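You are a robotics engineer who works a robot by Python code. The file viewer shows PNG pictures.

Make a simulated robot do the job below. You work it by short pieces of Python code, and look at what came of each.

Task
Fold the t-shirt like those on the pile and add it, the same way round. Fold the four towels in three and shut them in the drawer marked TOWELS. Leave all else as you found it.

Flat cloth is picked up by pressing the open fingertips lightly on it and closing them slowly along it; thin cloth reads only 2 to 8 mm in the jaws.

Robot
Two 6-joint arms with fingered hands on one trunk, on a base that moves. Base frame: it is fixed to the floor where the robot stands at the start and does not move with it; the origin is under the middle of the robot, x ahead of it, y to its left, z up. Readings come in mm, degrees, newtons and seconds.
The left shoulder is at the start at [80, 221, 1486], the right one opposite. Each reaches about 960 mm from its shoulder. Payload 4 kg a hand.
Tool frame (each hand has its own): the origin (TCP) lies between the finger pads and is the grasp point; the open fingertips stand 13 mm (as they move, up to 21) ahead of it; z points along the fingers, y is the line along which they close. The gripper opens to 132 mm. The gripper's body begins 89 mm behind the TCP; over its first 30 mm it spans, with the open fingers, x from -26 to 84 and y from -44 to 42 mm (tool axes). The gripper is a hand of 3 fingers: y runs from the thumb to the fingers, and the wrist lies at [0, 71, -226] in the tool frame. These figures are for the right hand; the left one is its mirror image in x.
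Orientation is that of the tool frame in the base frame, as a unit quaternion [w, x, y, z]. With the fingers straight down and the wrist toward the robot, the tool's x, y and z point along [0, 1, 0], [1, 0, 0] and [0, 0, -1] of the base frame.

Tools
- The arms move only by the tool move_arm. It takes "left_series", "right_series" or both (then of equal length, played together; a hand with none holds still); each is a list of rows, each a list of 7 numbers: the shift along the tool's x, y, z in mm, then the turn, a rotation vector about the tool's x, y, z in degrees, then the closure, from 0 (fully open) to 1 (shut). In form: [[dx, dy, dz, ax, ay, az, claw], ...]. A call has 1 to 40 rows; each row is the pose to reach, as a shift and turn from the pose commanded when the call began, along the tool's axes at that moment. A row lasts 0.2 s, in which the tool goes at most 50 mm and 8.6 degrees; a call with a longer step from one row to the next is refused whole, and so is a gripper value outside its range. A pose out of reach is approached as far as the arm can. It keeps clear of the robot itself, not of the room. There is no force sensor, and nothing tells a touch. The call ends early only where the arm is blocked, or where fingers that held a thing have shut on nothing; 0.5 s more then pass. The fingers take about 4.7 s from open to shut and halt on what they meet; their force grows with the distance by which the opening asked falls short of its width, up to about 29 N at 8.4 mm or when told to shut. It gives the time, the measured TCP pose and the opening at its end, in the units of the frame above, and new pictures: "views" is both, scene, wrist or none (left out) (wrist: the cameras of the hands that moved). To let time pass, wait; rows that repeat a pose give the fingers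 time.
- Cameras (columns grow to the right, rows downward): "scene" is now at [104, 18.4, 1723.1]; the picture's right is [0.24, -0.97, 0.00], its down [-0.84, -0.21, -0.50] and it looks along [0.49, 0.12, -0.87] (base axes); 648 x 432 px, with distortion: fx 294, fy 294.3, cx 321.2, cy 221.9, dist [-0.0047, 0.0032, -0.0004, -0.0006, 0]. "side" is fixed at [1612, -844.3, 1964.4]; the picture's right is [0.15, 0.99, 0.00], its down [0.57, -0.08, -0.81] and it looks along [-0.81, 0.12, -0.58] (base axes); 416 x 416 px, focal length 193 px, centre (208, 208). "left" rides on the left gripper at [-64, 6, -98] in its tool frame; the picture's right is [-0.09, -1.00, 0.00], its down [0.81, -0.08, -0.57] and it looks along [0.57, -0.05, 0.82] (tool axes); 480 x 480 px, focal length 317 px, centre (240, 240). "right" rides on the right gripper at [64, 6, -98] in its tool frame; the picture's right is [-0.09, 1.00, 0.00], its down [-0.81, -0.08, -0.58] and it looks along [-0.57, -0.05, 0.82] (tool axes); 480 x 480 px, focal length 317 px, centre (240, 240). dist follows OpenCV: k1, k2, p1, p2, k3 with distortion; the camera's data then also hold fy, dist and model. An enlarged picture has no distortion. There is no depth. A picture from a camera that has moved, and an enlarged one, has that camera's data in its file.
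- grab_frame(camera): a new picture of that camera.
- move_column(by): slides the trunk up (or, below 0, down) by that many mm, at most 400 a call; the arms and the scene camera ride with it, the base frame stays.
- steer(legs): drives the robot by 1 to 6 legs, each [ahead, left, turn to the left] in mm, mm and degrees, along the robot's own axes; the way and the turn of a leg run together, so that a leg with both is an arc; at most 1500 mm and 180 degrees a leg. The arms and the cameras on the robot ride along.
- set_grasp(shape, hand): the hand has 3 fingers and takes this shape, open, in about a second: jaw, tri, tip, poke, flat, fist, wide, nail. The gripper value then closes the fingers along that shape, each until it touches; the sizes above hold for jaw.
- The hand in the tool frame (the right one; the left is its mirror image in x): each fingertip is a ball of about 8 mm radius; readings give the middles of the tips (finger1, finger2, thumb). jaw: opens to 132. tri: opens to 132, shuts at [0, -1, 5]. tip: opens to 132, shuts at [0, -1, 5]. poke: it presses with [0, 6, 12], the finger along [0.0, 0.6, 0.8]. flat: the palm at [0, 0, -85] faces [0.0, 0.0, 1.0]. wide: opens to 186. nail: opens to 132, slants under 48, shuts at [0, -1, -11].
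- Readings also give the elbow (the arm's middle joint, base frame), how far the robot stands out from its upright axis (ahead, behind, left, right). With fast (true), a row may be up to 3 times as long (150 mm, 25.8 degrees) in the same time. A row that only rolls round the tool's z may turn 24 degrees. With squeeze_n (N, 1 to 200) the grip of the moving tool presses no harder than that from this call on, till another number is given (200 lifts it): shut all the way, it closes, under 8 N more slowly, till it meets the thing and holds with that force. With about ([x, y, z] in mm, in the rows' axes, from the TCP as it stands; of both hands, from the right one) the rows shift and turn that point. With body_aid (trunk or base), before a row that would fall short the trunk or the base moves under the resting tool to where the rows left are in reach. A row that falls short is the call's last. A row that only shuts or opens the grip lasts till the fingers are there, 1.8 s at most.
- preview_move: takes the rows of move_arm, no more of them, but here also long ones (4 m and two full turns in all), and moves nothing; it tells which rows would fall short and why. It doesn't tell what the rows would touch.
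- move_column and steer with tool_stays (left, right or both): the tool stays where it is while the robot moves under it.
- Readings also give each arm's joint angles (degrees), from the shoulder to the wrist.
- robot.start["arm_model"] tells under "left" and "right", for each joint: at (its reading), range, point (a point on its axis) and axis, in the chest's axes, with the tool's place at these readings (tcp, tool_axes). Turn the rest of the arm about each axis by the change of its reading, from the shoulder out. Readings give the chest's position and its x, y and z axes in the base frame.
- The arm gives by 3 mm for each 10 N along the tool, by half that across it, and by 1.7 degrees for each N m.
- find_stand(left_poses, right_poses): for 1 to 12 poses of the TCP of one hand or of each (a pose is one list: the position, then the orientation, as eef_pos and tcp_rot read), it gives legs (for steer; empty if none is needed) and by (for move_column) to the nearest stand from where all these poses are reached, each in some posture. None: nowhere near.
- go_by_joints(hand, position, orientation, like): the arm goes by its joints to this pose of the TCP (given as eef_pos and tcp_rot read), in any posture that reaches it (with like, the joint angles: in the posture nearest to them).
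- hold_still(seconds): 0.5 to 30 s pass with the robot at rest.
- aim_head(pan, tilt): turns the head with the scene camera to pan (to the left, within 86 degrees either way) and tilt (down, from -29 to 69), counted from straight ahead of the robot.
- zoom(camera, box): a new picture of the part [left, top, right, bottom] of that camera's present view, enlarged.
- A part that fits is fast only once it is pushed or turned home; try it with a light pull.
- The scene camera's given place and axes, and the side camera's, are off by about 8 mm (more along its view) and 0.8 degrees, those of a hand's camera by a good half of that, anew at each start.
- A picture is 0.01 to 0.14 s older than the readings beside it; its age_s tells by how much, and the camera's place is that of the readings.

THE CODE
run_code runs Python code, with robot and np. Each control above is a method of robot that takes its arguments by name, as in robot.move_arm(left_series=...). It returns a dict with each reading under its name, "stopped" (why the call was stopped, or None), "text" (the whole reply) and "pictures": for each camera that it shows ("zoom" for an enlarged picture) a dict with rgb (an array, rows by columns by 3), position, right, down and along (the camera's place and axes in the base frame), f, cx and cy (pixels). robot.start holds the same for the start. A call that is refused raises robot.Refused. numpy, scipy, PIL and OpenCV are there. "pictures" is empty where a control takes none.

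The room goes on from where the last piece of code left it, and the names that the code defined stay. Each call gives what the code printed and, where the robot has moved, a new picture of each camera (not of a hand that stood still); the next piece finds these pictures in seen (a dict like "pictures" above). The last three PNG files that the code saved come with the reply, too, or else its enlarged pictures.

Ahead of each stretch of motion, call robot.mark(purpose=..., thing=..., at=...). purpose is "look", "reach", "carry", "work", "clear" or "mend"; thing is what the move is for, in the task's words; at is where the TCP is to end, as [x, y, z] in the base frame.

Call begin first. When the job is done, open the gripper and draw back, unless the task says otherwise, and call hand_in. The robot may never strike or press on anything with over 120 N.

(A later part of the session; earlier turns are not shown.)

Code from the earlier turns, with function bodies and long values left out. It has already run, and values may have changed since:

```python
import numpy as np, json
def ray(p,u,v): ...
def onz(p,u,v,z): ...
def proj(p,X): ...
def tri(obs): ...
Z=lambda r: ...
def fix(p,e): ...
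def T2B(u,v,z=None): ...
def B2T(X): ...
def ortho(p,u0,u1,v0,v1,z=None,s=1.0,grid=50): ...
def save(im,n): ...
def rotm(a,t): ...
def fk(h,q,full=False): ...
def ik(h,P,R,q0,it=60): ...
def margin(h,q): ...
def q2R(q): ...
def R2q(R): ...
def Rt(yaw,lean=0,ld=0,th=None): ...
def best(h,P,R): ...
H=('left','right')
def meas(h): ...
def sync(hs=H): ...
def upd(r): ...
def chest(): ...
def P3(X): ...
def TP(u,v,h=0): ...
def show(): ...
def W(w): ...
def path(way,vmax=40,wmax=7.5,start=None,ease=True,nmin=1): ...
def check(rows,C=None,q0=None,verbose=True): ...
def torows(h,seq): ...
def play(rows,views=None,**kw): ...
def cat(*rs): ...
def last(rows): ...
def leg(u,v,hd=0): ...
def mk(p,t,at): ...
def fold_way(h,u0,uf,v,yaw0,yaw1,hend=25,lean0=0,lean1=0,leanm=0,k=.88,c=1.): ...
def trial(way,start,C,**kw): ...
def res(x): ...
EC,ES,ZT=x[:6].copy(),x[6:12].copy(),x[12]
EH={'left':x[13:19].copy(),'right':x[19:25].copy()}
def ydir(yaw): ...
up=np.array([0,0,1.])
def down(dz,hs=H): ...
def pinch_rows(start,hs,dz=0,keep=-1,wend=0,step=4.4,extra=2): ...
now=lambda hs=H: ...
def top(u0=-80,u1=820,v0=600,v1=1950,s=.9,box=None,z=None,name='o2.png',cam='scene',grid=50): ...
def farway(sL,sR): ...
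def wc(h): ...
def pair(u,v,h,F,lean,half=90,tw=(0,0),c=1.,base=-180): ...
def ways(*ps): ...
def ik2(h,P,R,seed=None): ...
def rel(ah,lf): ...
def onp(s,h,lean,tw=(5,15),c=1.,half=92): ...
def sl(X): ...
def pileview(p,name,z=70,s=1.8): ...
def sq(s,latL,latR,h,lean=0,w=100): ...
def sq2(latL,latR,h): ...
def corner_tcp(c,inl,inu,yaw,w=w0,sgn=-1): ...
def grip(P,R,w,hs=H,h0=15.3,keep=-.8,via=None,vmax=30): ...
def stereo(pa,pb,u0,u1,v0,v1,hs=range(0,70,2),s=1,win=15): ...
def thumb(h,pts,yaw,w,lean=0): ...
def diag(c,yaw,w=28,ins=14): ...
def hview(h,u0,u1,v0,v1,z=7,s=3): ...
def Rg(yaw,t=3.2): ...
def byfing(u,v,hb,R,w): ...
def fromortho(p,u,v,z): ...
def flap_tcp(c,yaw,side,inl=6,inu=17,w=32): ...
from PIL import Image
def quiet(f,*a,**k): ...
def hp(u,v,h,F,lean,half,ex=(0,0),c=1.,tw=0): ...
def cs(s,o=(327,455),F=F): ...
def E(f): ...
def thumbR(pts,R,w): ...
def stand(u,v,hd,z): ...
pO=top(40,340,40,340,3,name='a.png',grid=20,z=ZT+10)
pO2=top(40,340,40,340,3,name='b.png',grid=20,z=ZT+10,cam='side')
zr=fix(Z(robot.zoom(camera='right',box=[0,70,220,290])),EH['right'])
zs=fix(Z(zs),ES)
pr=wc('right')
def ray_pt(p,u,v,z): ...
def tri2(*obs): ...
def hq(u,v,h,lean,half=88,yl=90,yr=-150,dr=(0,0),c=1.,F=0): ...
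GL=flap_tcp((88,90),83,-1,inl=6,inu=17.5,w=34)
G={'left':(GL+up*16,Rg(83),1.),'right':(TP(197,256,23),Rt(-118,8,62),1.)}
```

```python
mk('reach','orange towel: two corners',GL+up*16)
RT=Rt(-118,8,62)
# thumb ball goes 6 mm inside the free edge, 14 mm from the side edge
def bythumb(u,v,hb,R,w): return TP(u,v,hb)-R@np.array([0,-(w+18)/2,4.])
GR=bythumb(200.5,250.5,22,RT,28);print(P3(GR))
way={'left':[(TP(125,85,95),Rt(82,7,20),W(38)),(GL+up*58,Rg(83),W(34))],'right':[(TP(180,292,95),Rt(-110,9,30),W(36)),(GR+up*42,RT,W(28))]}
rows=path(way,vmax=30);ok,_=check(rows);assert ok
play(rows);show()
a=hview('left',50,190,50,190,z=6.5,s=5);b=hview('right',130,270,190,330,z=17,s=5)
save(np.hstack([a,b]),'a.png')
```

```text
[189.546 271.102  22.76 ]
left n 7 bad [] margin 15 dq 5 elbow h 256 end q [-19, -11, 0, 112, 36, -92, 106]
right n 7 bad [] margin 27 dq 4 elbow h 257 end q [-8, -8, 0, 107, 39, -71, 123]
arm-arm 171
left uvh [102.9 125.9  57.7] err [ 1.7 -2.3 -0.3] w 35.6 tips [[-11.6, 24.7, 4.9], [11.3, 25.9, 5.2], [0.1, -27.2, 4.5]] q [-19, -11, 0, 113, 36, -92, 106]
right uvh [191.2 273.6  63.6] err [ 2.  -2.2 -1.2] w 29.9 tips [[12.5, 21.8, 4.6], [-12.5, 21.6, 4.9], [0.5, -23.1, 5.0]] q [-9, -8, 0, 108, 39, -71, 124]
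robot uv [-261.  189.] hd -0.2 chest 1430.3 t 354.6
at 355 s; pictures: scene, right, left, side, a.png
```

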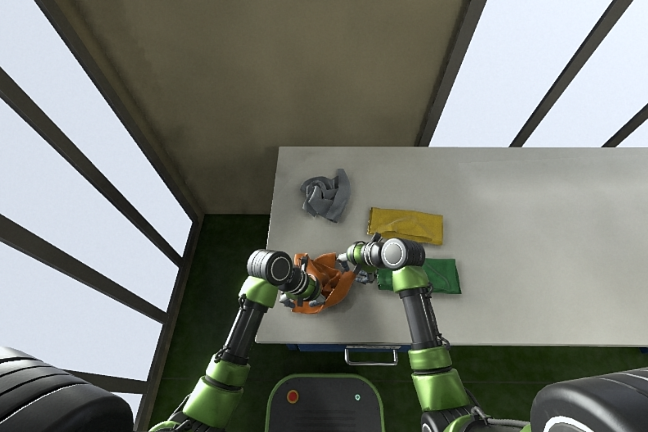

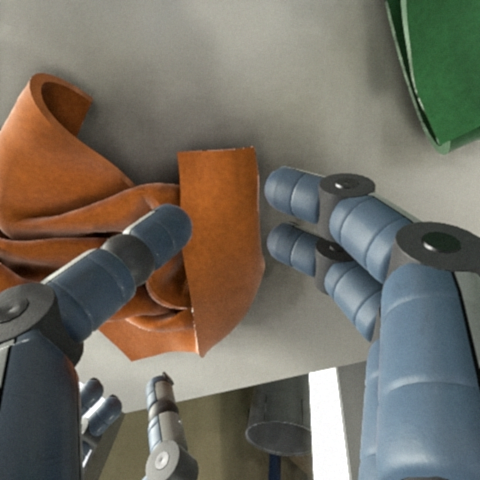

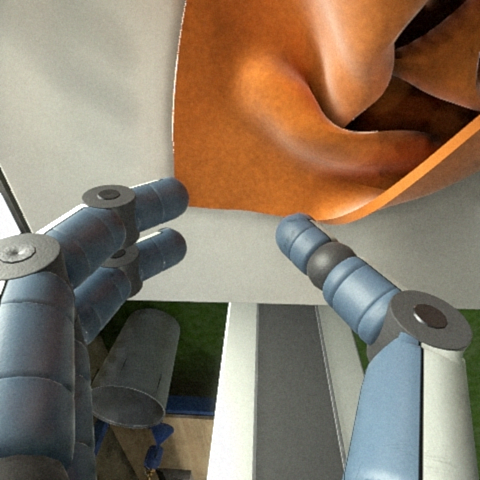

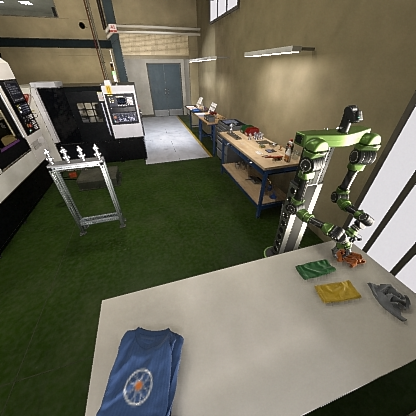

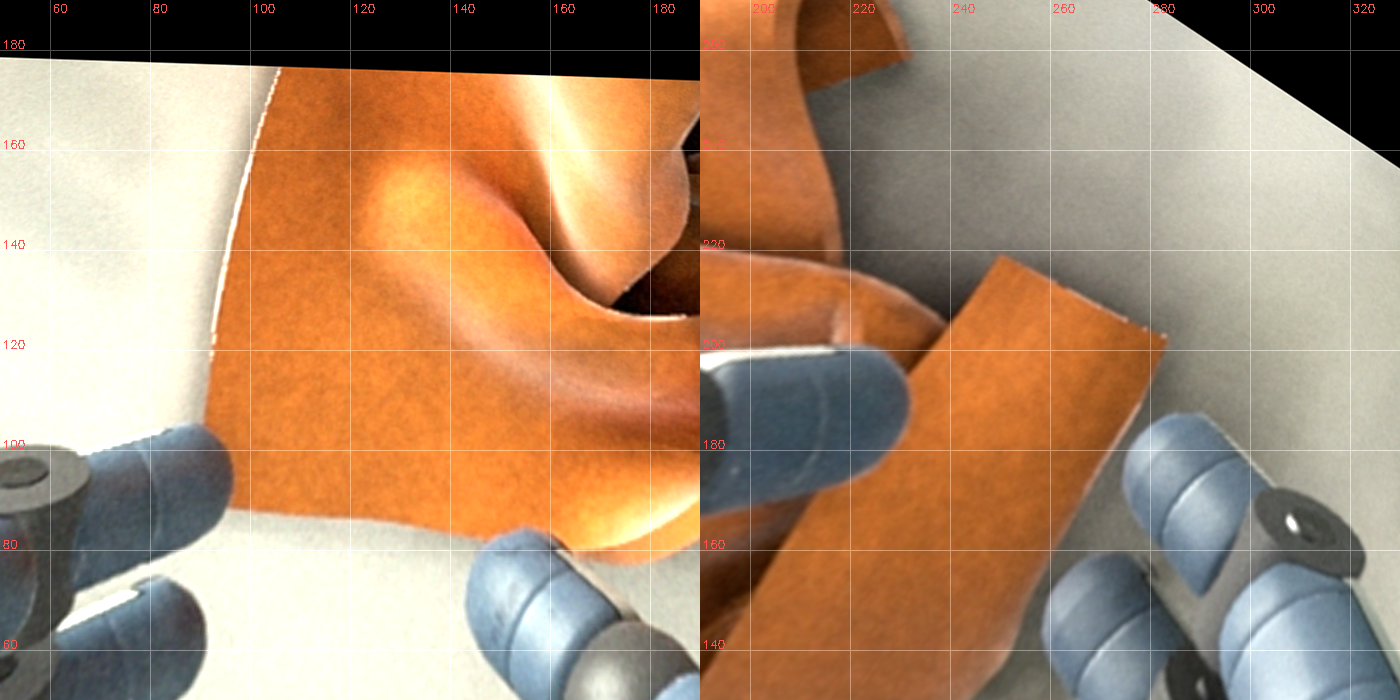

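```python
pr2=wc('right')
print('C2',tri2(ray_pt(pO,217.5,253,10),ray_pt(pO2,211.5,249,10),(pr,70,104),(pr2,178,152)))
print('C2 hand only',tri2((pr,69.5,104),(pr2,178,152)))
print('nose',tri2(ray_pt(pO2,197,281,10),(pr,134.5,117),(pr2,257,147)),tri2((pr,134.5,117),(pr2,257,147)))
print('T with fold',tri2((pr,61.5,135),(pr2,180,186)),tri2(ray_pt(pO,201,242,10),(pr2,180,186)))
show()
```

```text
C2 (array([216.7, 251.3,  16.2]), [2.0, 4.1, 4.0, 2.3])
C2 hand only (array([218.9, 249.7,  18. ]), [1.2, 1.2])
nose (array([201.2, 283.4,  15.2]), [2.8, 3.7, 0.9]) (array([203.2, 285.6,  26.1]), [1.5, 1.5])
T with fold (array([204.7, 238.9,  19.3]), [1.7, 1.7]) (array([201.7, 239.9,  13.7]), [2.8, 2.8])
left uvh [102.9 125.9  57.7] err [ 1.7 -2.3 -0.3] w 35.6 tips [[-11.6, 24.7, 4.9], [11.3, 25.9, 5.2], [0.1, -27.2, 4.5]] q [-19, -11, 0, 113, 36, -92, 106]
right uvh [191.2 273.6  63.6] err [ 2.  -2.2 -1.2] w 29.9 tips [[12.5, 21.8, 4.6], [-12.5, 21.6, 4.9], [0.5, -23.1, 5.0]] q [-9, -8, 0, 108, 39, -71, 124]
robot uv [-261.  189.] hd -0.2 chest 1430.3 t 354.6
at 355 s; pictures: none, as the robot has not moved
```

```python
GL=flap_tcp((88.5,89.5),84,-1,inl=6,inu=17.5,w=34)
RT=Rt(-118,7,62);GR=bythumb(201.5,250.5,21,RT,28);print(P3(GR))
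r1=path({'left':[(GL+up*30,Rg(84),W(34)),(GL+up*15.8,Rg(84),W(34))],'right':[(GR+up*15,RT,W(28)),(GR,RT,W(28))]},vmax=20)
rows=cat(r1,pinch_rows(last(r1),H,keep={'left':-.7,'right':-.7},dz=-.8));ok,_=check(rows);assert ok
play(rows);show()
def both(name='b.png'):
    a=wc('left')['rgb'];b=wc('right')['rgb']
    Image.fromarray(np.hstack([a,b])).resize((1440,720)).save(name)
both()
```

```text
[190.554 271.087  22.167]
left n 15 bad [] margin 23 dq 2 elbow h 258 end q [-20, -11, 0, 105, 36, -85, 104]
right n 15 bad [] margin 40 dq 2 elbow h 256 end q [-11, -7, 0, 100, 39, -65, 121]
arm-arm 160
left uvh [103.6 135.5  16.5] err [ 2.4 -2.   1.5] w 14.0 tips [[-11.3, 8.8, 2.9], [11.6, 8.1, 3.2], [-0.3, -6.9, -0.2]] q [-20, -11, 0, 105, 36, -85, 104]
right uvh [196.  266.3  20.4] err [ 1.9 -2.3 -1. ] w 12.2 tips [[11.8, 6.3, 3.0], [-11.6, 8.7, 3.0], [0.1, -7.9, 0.0]] q [-10, -7, 0, 100, 39, -65, 120]
robot uv [-261.  189.] hd -0.2 chest 1430.3 t 357.9
at 358 s; pictures: scene, right, left, side, b.png
```

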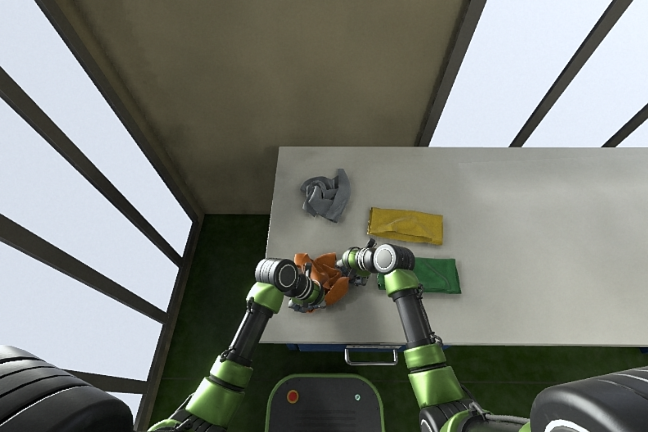

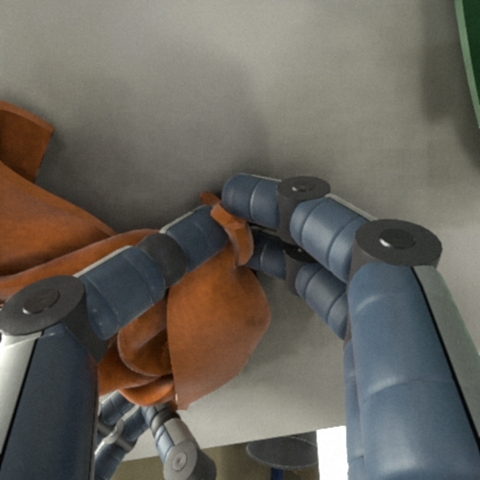

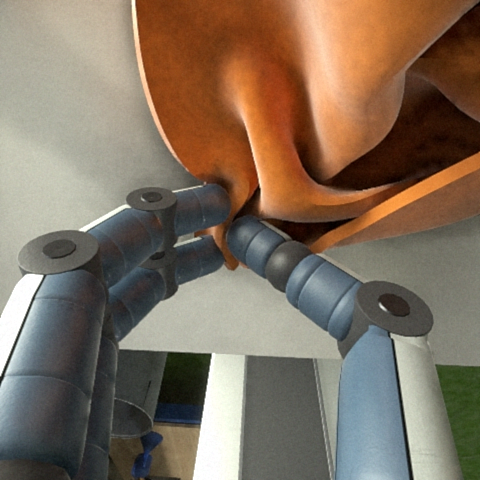

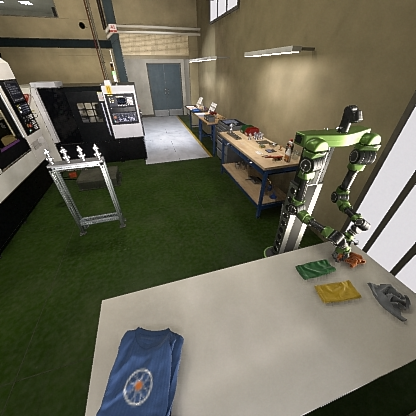

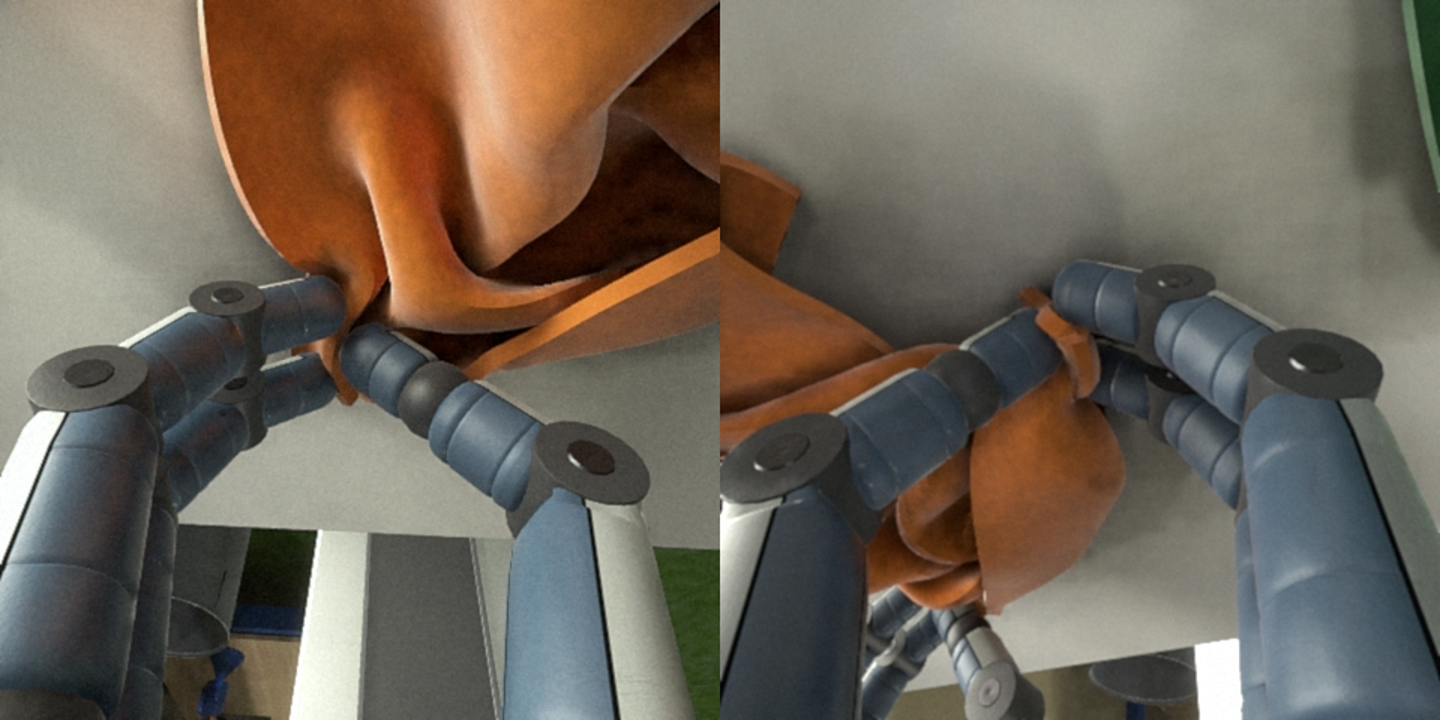

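```python
way=ways({'left':(TP(110,120,75),Rt(86,6,0),1.),'right':(TP(180,275,80),Rt(-122,6,0),1.)},hq(205,195,210,22,half=86,yr=-128,dr=(15,0)),hq(300,195,330,42,half=88,yr=-130,dr=(5,-8)),hq(320,195,385,52,half=88,yr=-130,dr=(5,-12)))
rows=path(way,vmax=30);ok,_=check(rows);assert ok
pv=robot.preview_move(**{h+'_series':torows(h,rows[h]) for h in H});print(pv['text'][:100])
mk('work','orange towel: lift it so that it hangs open',rows['left'][-1][0])
if 'every row' in pv['text']:
    play(rows);robot.hold_still(seconds=0.5) if False else None
    show();both()
    z=robot.zoom(camera='side',box=[310,180,410,300])['pictures']['zoom']['rgb'];Image.fromarray(z).resize((800,960),Image.BICUBIC).save('a.png')
```

```text
left n 17 bad [] margin 13 dq 5 elbow h 256 end q [-11, 9, 0, 134, 31, -88, 97]
right n 17 bad [] margin 13 dq 6 elbow h 256 end q [-14, 1, 0, 134, 19, -56, 129]
arm-arm 162
every row is in reach
left fingertips at the last pose, as now bent (base frame): [[943.0, 410.0, 11
left uvh [322.2 110.3 384.6] err [ 2.6 -2.9 -0.4] w 10.8 tips [[-11.8, 8.1, 3.1], [11.4, 8.2, 2.7], [-0.1, -7.0, -0.4]] q [-12, 9, 0, 135, 30, -87, 97]
right uvh [327.4 286.  371.7] err [ 2.8 -2.6 -1.3] w 11.5 tips [[11.6, 7.5, 1.5], [-12.4, 7.3, 3.1], [0.1, -7.9, 0.0]] q [-14, 1, 0, 135, 20, -56, 129]
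robot uv [-261.  189.] hd -0.2 chest 1430.3 t 361.9
at 363 s; pictures: scene, right, left, side, b.png, a.png
```

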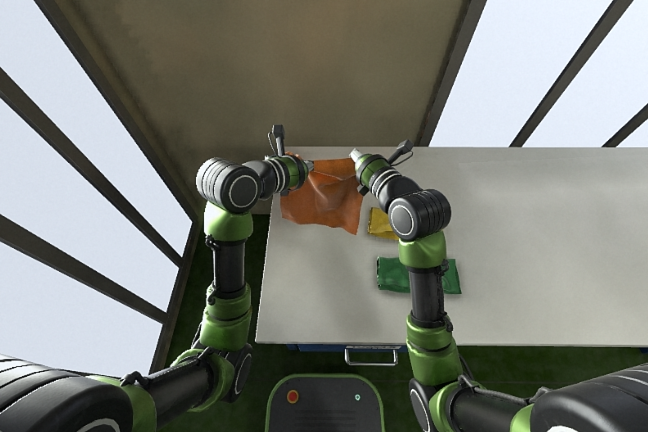

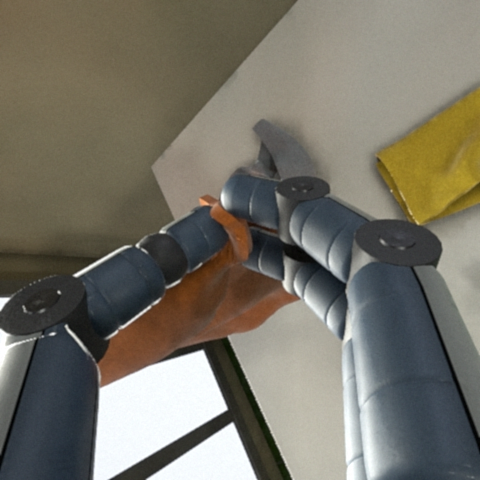

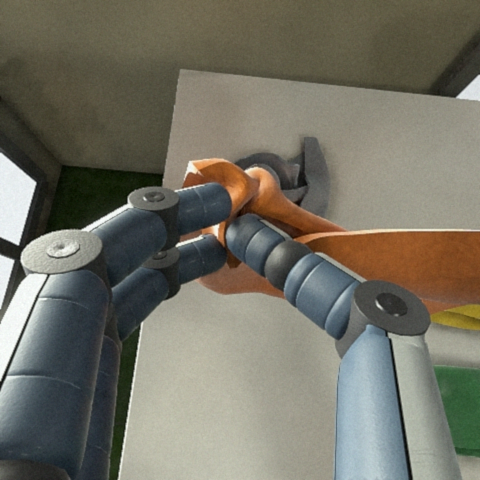

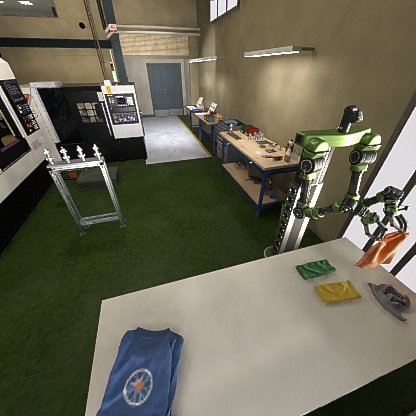

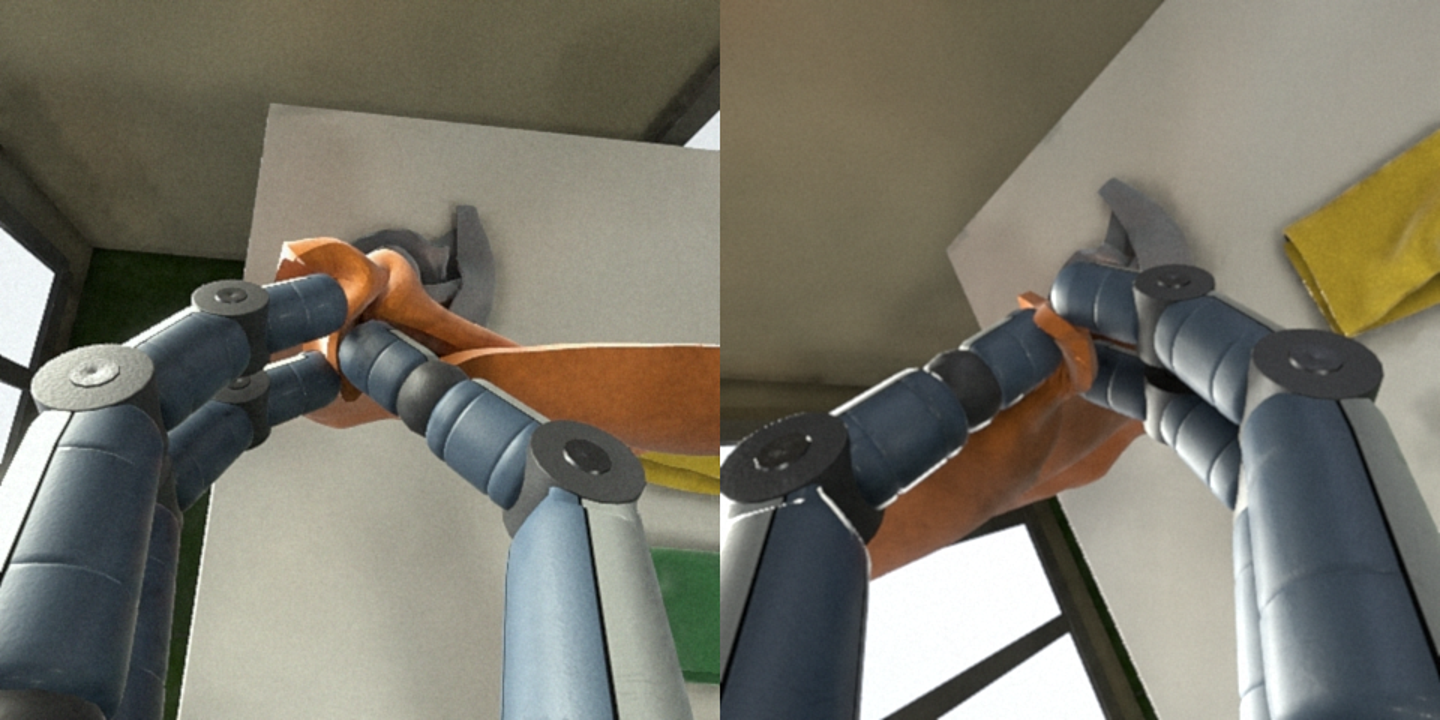

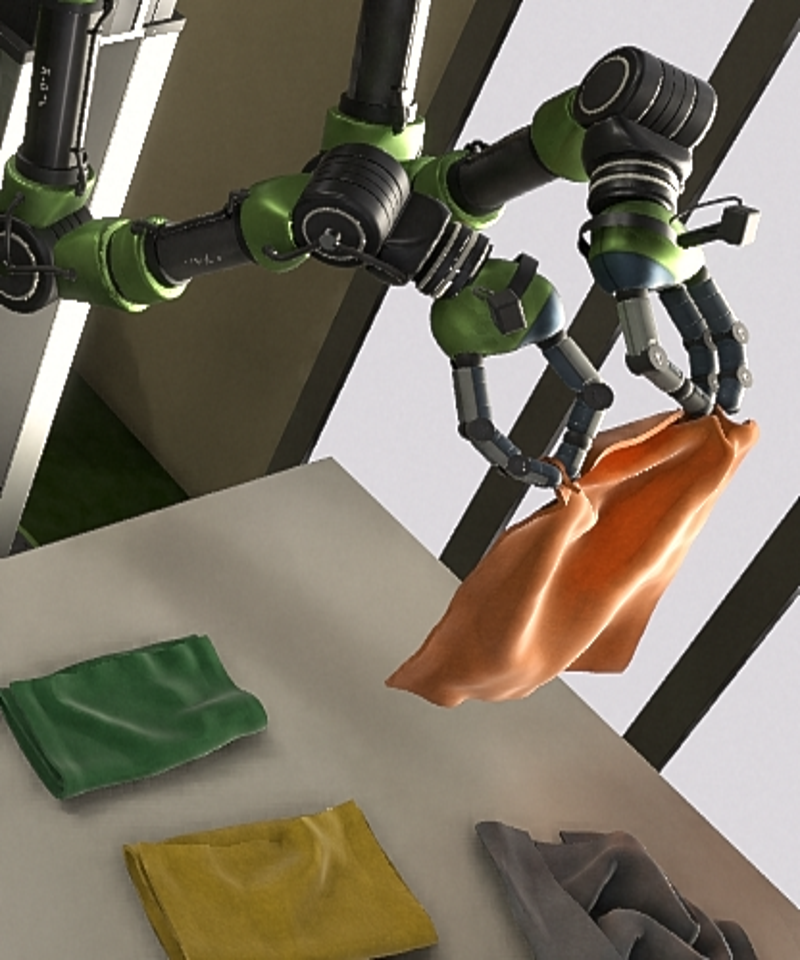

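```python
zc=fix(Z(robot.zoom(camera='scene',box=[260,130,390,260])),EC);zs=fix(Z(robot.zoom(camera='side',box=[340,210,416,286])),ES)
print(zc['rgb'].shape,zs['rgb'].shape)
def pairpic(a,b,name='a.png',n=800):
    Image.fromarray(np.hstack([np.array(Image.fromarray(x['rgb']).resize((n,n),Image.BICUBIC)) for x in (a,b)])).save(name)
pairpic(zc,zs)
```

```text
(436, 648, 3) (416, 416, 3)
at 365 s; pictures: a.png
```

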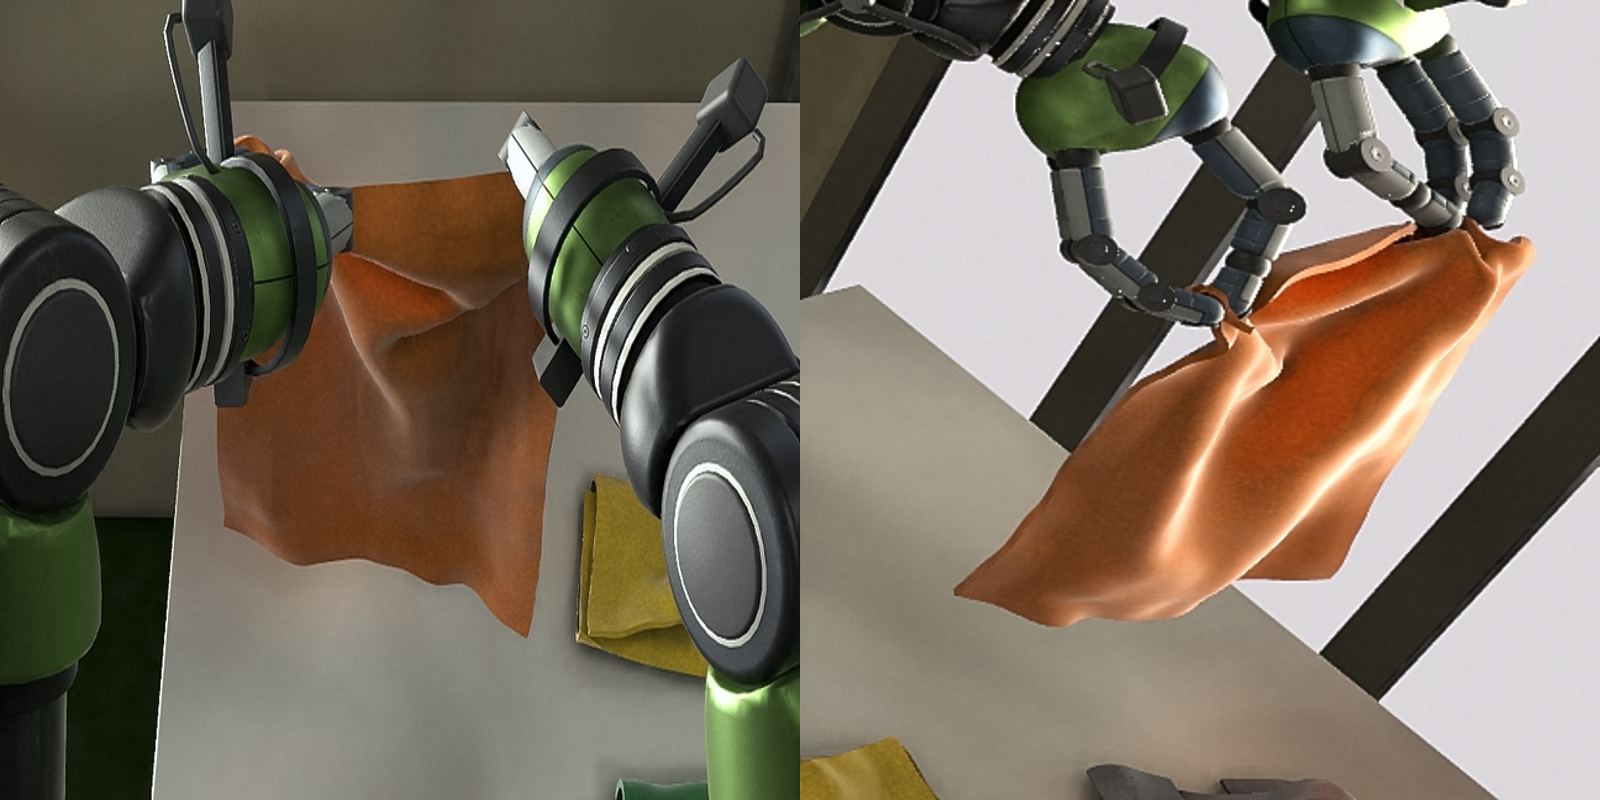

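```python
def ob(p,x,y,n=800): 
    h_,w_=p['rgb'].shape[:2];return (p,(x+.5)*w_/n-.5,(y+.5)*h_/n-.5)
print('right',tri2(ob(zc,528,637),ob(zs,153,594)))
print('left',tri2(ob(zc,224,526),ob(zs,535,578)))
for s_ in ((255,626),(345,619),(400,598)):
  for c_ in ((467,585),(435,584),(360,559),(300,565)):
    print(s_,c_,tri2(ob(zc,*c_),ob(zs,*s_)))
```

```text
right (array([303.6, 284.2,  90.7]), [0.0, 0.0])
left (array([367.3,  54.4,  97.2]), [2.4, 2.4])
(255, 626) (467, 585) (array([338.1, 240. ,  85.4]), [1.1, 1.1])
(255, 626) (435, 584) (array([337.7, 220.7,  75.4]), [6.6, 6.6])
(255, 626) (360, 559) (array([341.5, 177.6,  60.1]), [29.5, 29.5])
(255, 626) (300, 565) (array([338.1, 139.1,  40.4]), [43.2, 43.2])
(345, 619) (467, 585) (array([346.9, 226.6, 104.4]), [22.6, 22.6])
(345, 619) (435, 584) (array([346.8, 207.2,  94.1]), [15.4, 15.4])
(345, 619) (360, 559) (array([351.2, 163.4,  77.4]), [6.9, 6.9])
(345, 619) (300, 565) (array([348.4, 124.2,  56.9]), [19.8, 19.8])
(400, 598) (467, 585) (array([346.7, 218.5, 125.1]), [35.4, 35.4])
(400, 598) (435, 584) (array([346.7, 199.3, 114.9]), [28.5, 28.5])
(400, 598) (360, 559) (array([351.4, 155.6,  97.8]), [7.0, 7.0])
(400, 598) (300, 565) (array([348.8, 116.5,  77.4]), [5.4, 5.4])
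at 365 s; pictures: none, as the robot has not moved
```

```python
def hq2(u,h,ln,v=203,**k): return hq(u,v,h,ln,half=89,yr=-130,dr=(3,-10),**k)
way=ways(hq2(338,325,46,200),hq2(305,283,42),hq2(245,238,36),hq2(175,175,28),hq2(112,118,20))
rows=path(way,vmax=22);ok,_=check(rows);assert ok
pv=robot.preview_move(**{h+'_series':torows(h,rows[h]) for h in H});print(pv['text'][:100])
mk('work','orange towel: lay it out flat',rows['left'][-1][0])
if 'every row' in pv['text']:
    play(rows);show()
    pO=top(20,420,0,400,2.2,name='a.png',grid=20)
    pO2=top(20,420,0,400,2.2,name='b.png',grid=20,cam='side')
```

```text
left n 19 bad [] margin 14 dq 3 elbow h 256 end q [-18, -23, 0, 129, 33, -76, 102]
right n 19 bad [] margin 14 dq 3 elbow h 256 end q [-21, -30, 0, 129, 19, -47, 138]
arm-arm 176
every row is in reach
left fingertips at the last pose, as now bent (base frame): [[741.0, 371.0, 91
left uvh [113.3 116.8 117.5] err [ 1.7 -2.6 -0.5] w 10.4 tips [[-11.8, 8.1, 3.1], [11.4, 8.2, 2.7], [-0.1, -7.0, -0.4]] q [-19, -23, 0, 129, 32, -76, 103]
right uvh [116.  294.9 106.9] err [ 1.4 -2.7 -1.1] w 11.2 tips [[12.5, 7.3, 2.9], [-12.7, 9.3, 3.1], [0.1, -7.9, 0.0]] q [-20, -30, 0, 129, 20, -47, 137]
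robot uv [-261.  189.] hd -0.2 chest 1430.3 t 369.9
at 370 s; pictures: scene, right, left, side, a.png, b.png
```

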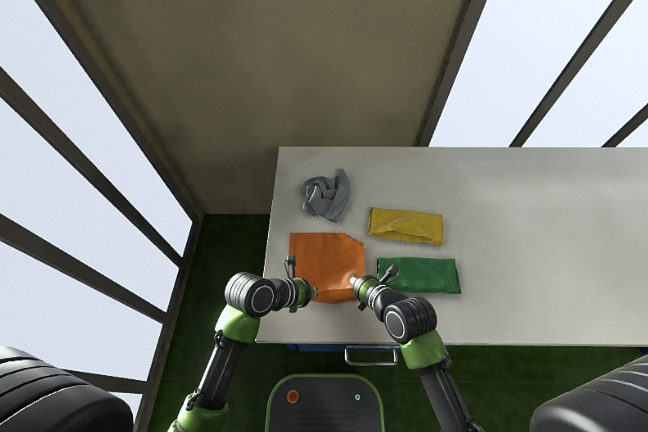

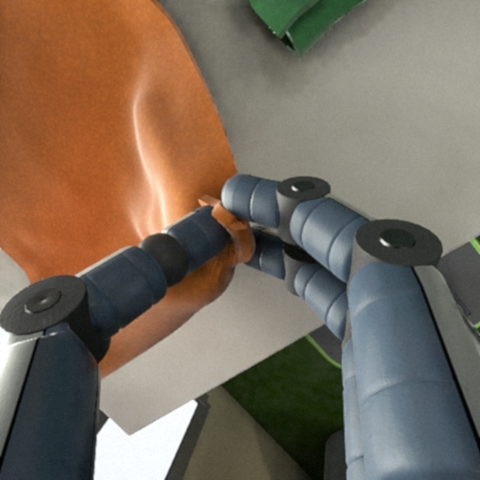

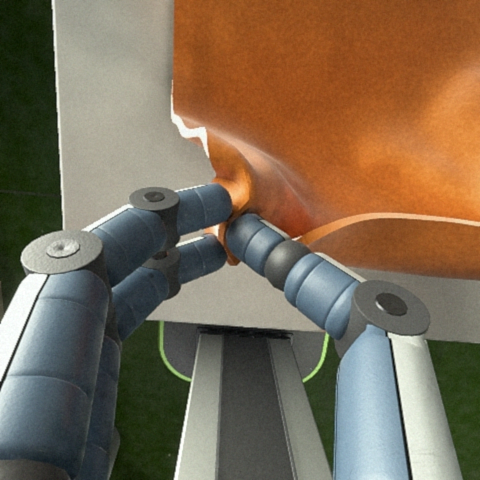

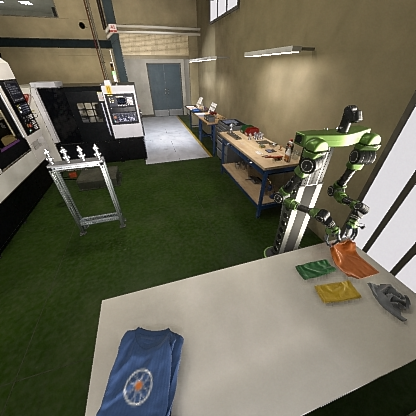

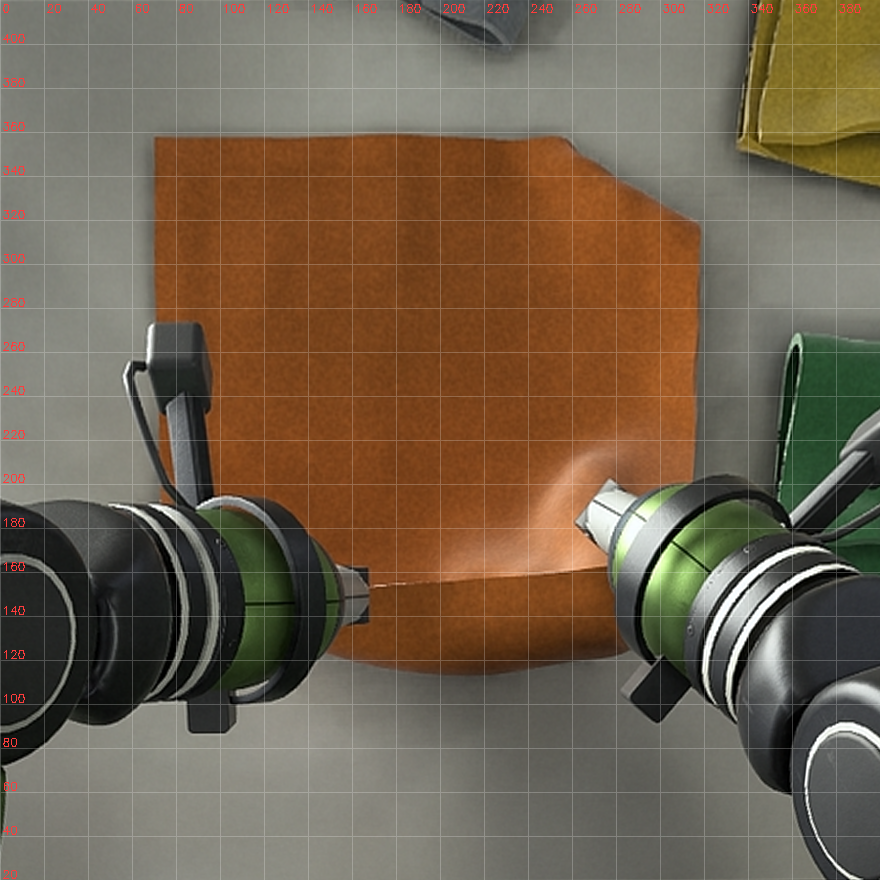

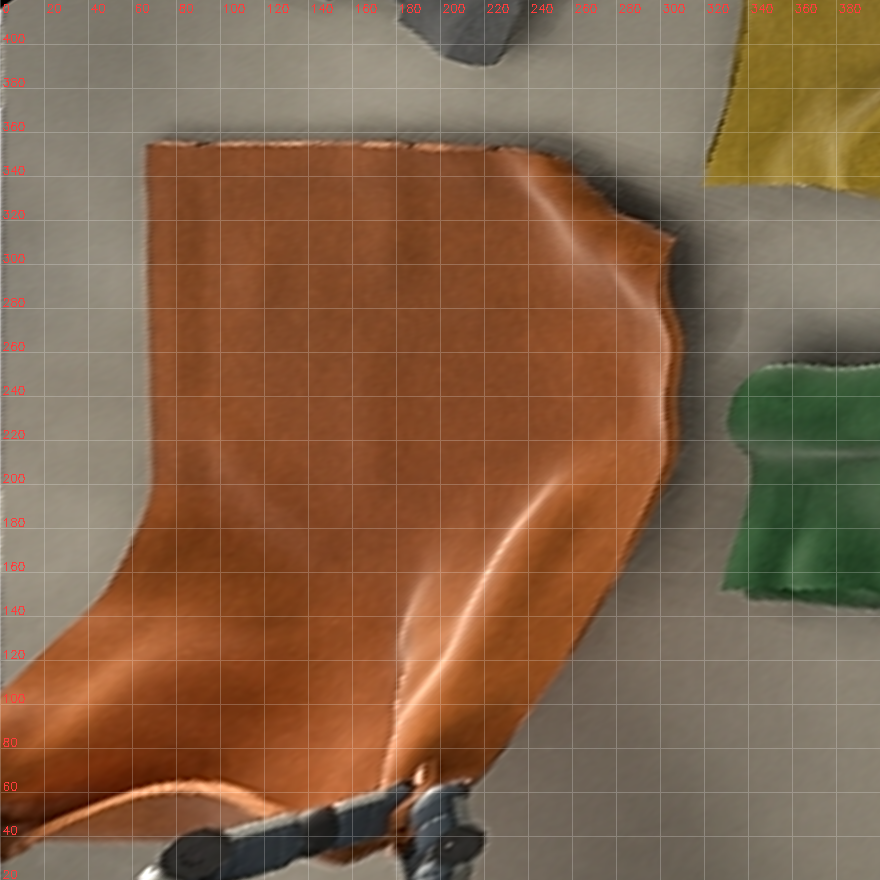

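```python
way=ways(hq2(50,104,10,198))
rows=path(way,vmax=14);ok,_=check(rows);assert ok
pv=robot.preview_move(**{h+'_series':torows(h,rows[h]) for h in H});print(pv['text'][:100])
if 'every row' in pv['text']:
    play(rows);show()
    pO=top(-20,380,0,400,2.2,name='a.png',grid=20)
    pO2=top(-20,380,0,400,2.2,name='b.png',grid=20,cam='side')
```

```text
left n 7 bad [] margin 16 dq 1 elbow h 273 end q [-19, -27, 0, 131, 35, -81, 107]
right n 7 bad [] margin 16 dq 2 elbow h 289 end q [-25, -33, 0, 131, 16, -53, 148]
arm-arm 178
every row is in reach
left fingertips at the last pose, as now bent (base frame): [[679.0, 367.0, 90
left uvh [ 50.7 111.6 104. ] err [ 1.1 -2.5 -0. ] w 10.4 tips [[-11.8, 8.1, 3.1], [11.4, 8.2, 2.7], [-0.1, -7.0, -0.4]] q [-20, -27, 0, 131, 34, -81, 108]
right uvh [ 54.5 289.8  93. ] err [ 1.9 -2.6 -1. ] w 11.2 tips [[12.5, 7.3, 2.9], [-13.2, 9.6, 3.5], [0.0, -6.8, -0.3]] q [-24, -34, 0, 131, 17, -53, 147]
robot uv [-261.  189.] hd -0.2 chest 1430.3 t 371.9
at 372 s; pictures: scene, right, left, side, a.png, b.png
```

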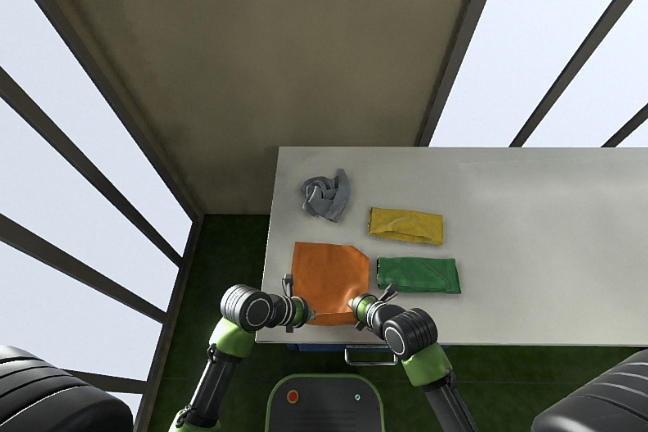

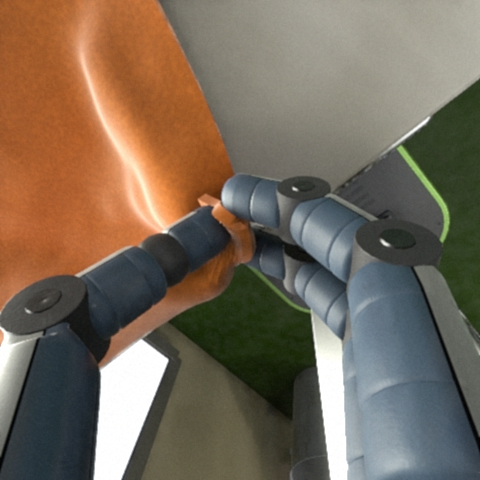

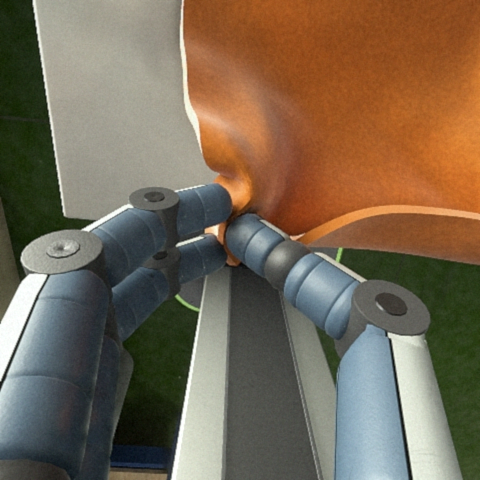

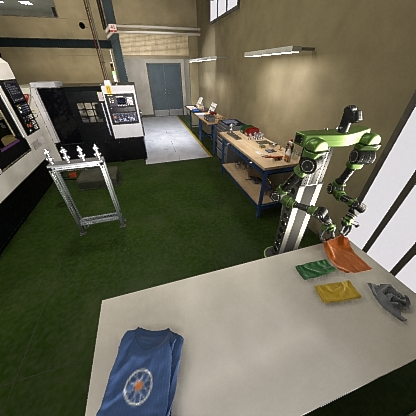

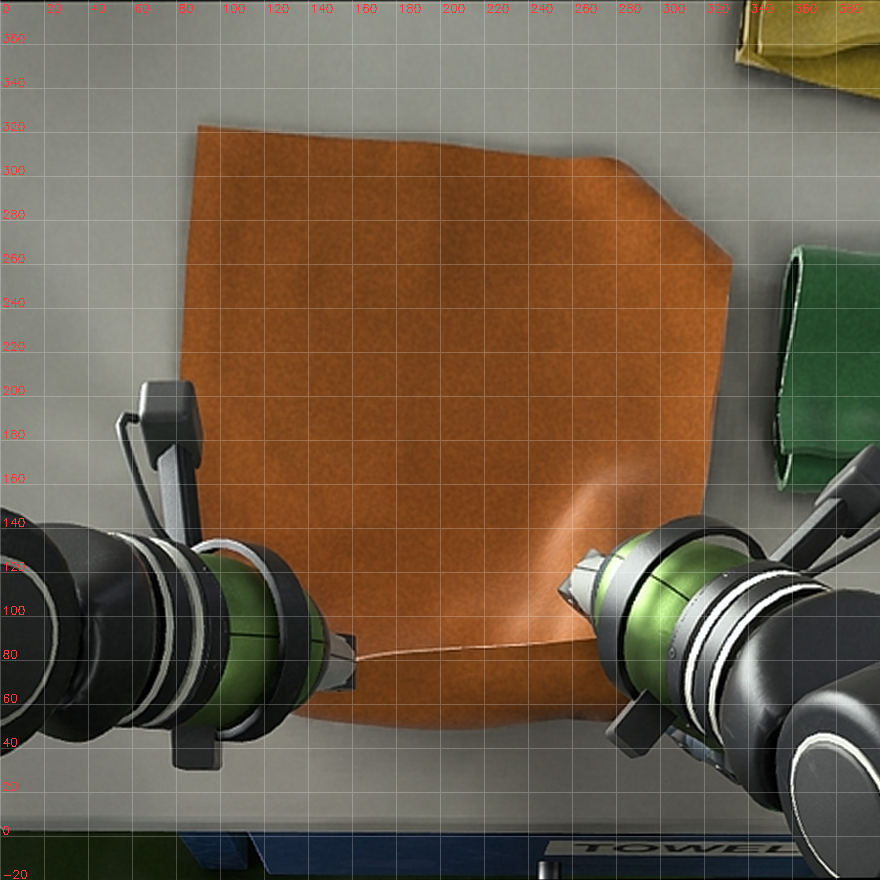

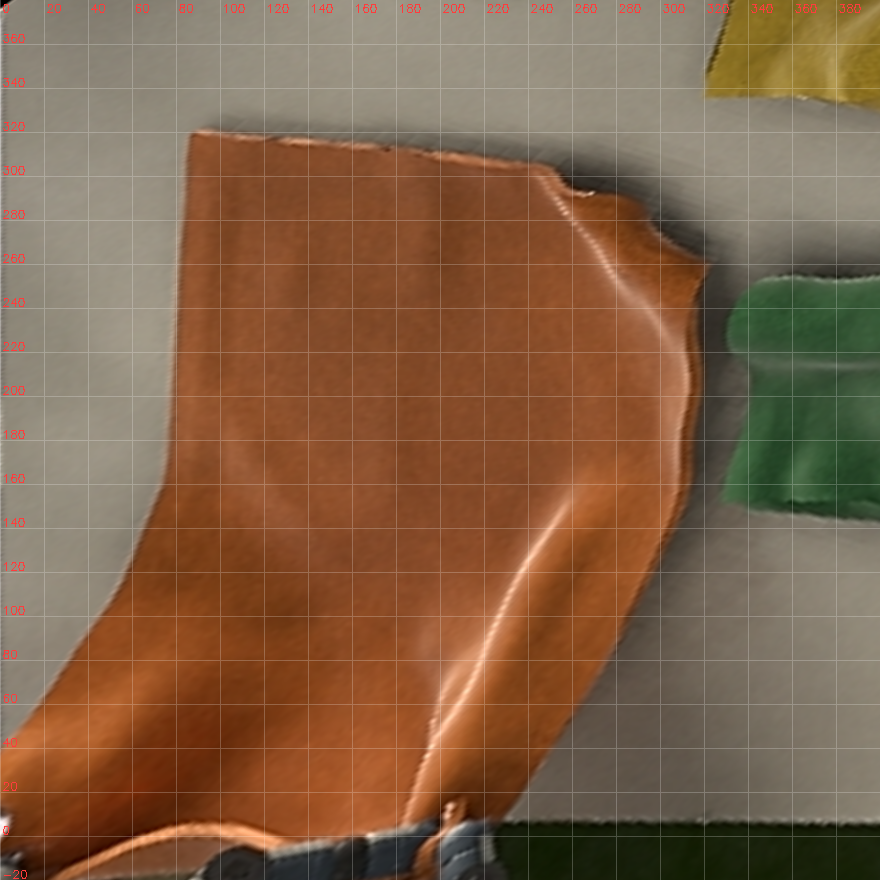

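```python
way={'left':[(TP(88,116,102),Rt(108,8,235),1.),(TP(128,120,80),Rt(128,26,228),1.),(TP(152,122,48),Rt(138,42,225),1.)],
     'right':[(TP(90,293,92),Rt(-136,6,0),1.),(TP(132,296,68),Rt(-142,0,0),1.),(TP(158,298,36),Rt(-146,6,180),1.)]}
rows=path(way,vmax=20);ok,_=check(rows)
pv=robot.preview_move(**{h+'_series':torows(h,rows[h]) for h in H});print(pv['text'][:200])
P,R,_=rows['left'][-1];print('cam',[P3(P+R@np.array(x)).round(0) for x in ([-84,6,-89],[-64,6,-98],[0,-60,-50],[0,60,-50],[0,71,-226])])
```

```text
left n 12 bad [] margin 17 dq 7 elbow h 257 end q [1, 2, 0, 88, 54, -84, 150]
right n 12 bad [] margin 13 dq 4 elbow h 257 end q [-14, -10, 0, 108, 15, -66, 159]
arm-arm 176
every row is in reach
left fingertips at the last pose, as now bent (base frame): [[768.0, 370.0, 835.0], [758.0, 355.0, 851.0], [777.0, 356.0, 844.0]]
right fingertips at the last pose, as now bent (
cam [array([231.,  29.,  58.]), array([225.,  36.,  78.]), array([220., 139.,  83.]), array([132.,  58.,  87.]), array([207., -33., 218.])]
at 372 s; pictures: scene, side
```

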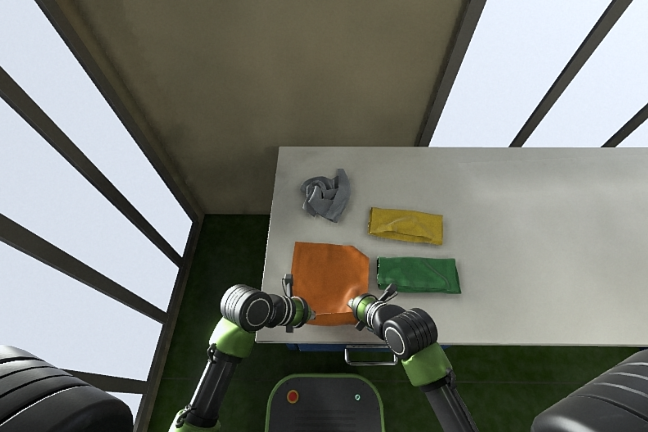

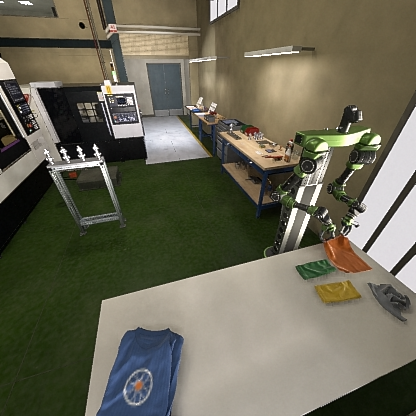

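```python
way['left']=[(TP(88,116,102),Rt(108,10,235),1.),(TP(128,120,80),Rt(130,32,228),1.),(TP(152,122,50),Rt(143,52,225),1.)]
rows=path(way,vmax=20);ok,_=check(rows);assert ok
mk('work','orange towel: fold the near third over',rows['left'][-1][0])
play(rows);show()
pO=top(-20,380,0,400,2.2,name='a.png',grid=20,z=ZT+8)
pO2=top(-20,380,0,400,2.2,name='c.png',grid=20,cam='side',z=ZT+8);both()
```

```text
left n 13 bad [] margin 17 dq 7 elbow h 257 end q [3, 5, 0, 80, 57, -86, 155]
right n 13 bad [] margin 13 dq 3 elbow h 257 end q [-14, -10, 0, 108, 15, -66, 159]
arm-arm 176
left uvh [153.9 124.3  49.1] err [ 2.2 -1.9 -0.9] w 7.6 tips [[-12.5, 8.1, 3.8], [12.6, -0.2, 0.6], [0.2, -4.8, 0.1]] q [2, 4, 0, 81, 57, -86, 155]
right uvh [159.8 300.2  34.9] err [ 2.1 -1.9 -1.1] w 10.8 tips [[12.5, 7.3, 2.9], [-12.4, 9.7, 3.4], [0.0, -6.8, -0.3]] q [-13, -10, 0, 108, 16, -66, 158]
robot uv [-261.  189.] hd -0.2 chest 1430.3 t 375.2
at 376 s; pictures: scene, right, left, side, a.png, c.png, b.png
```

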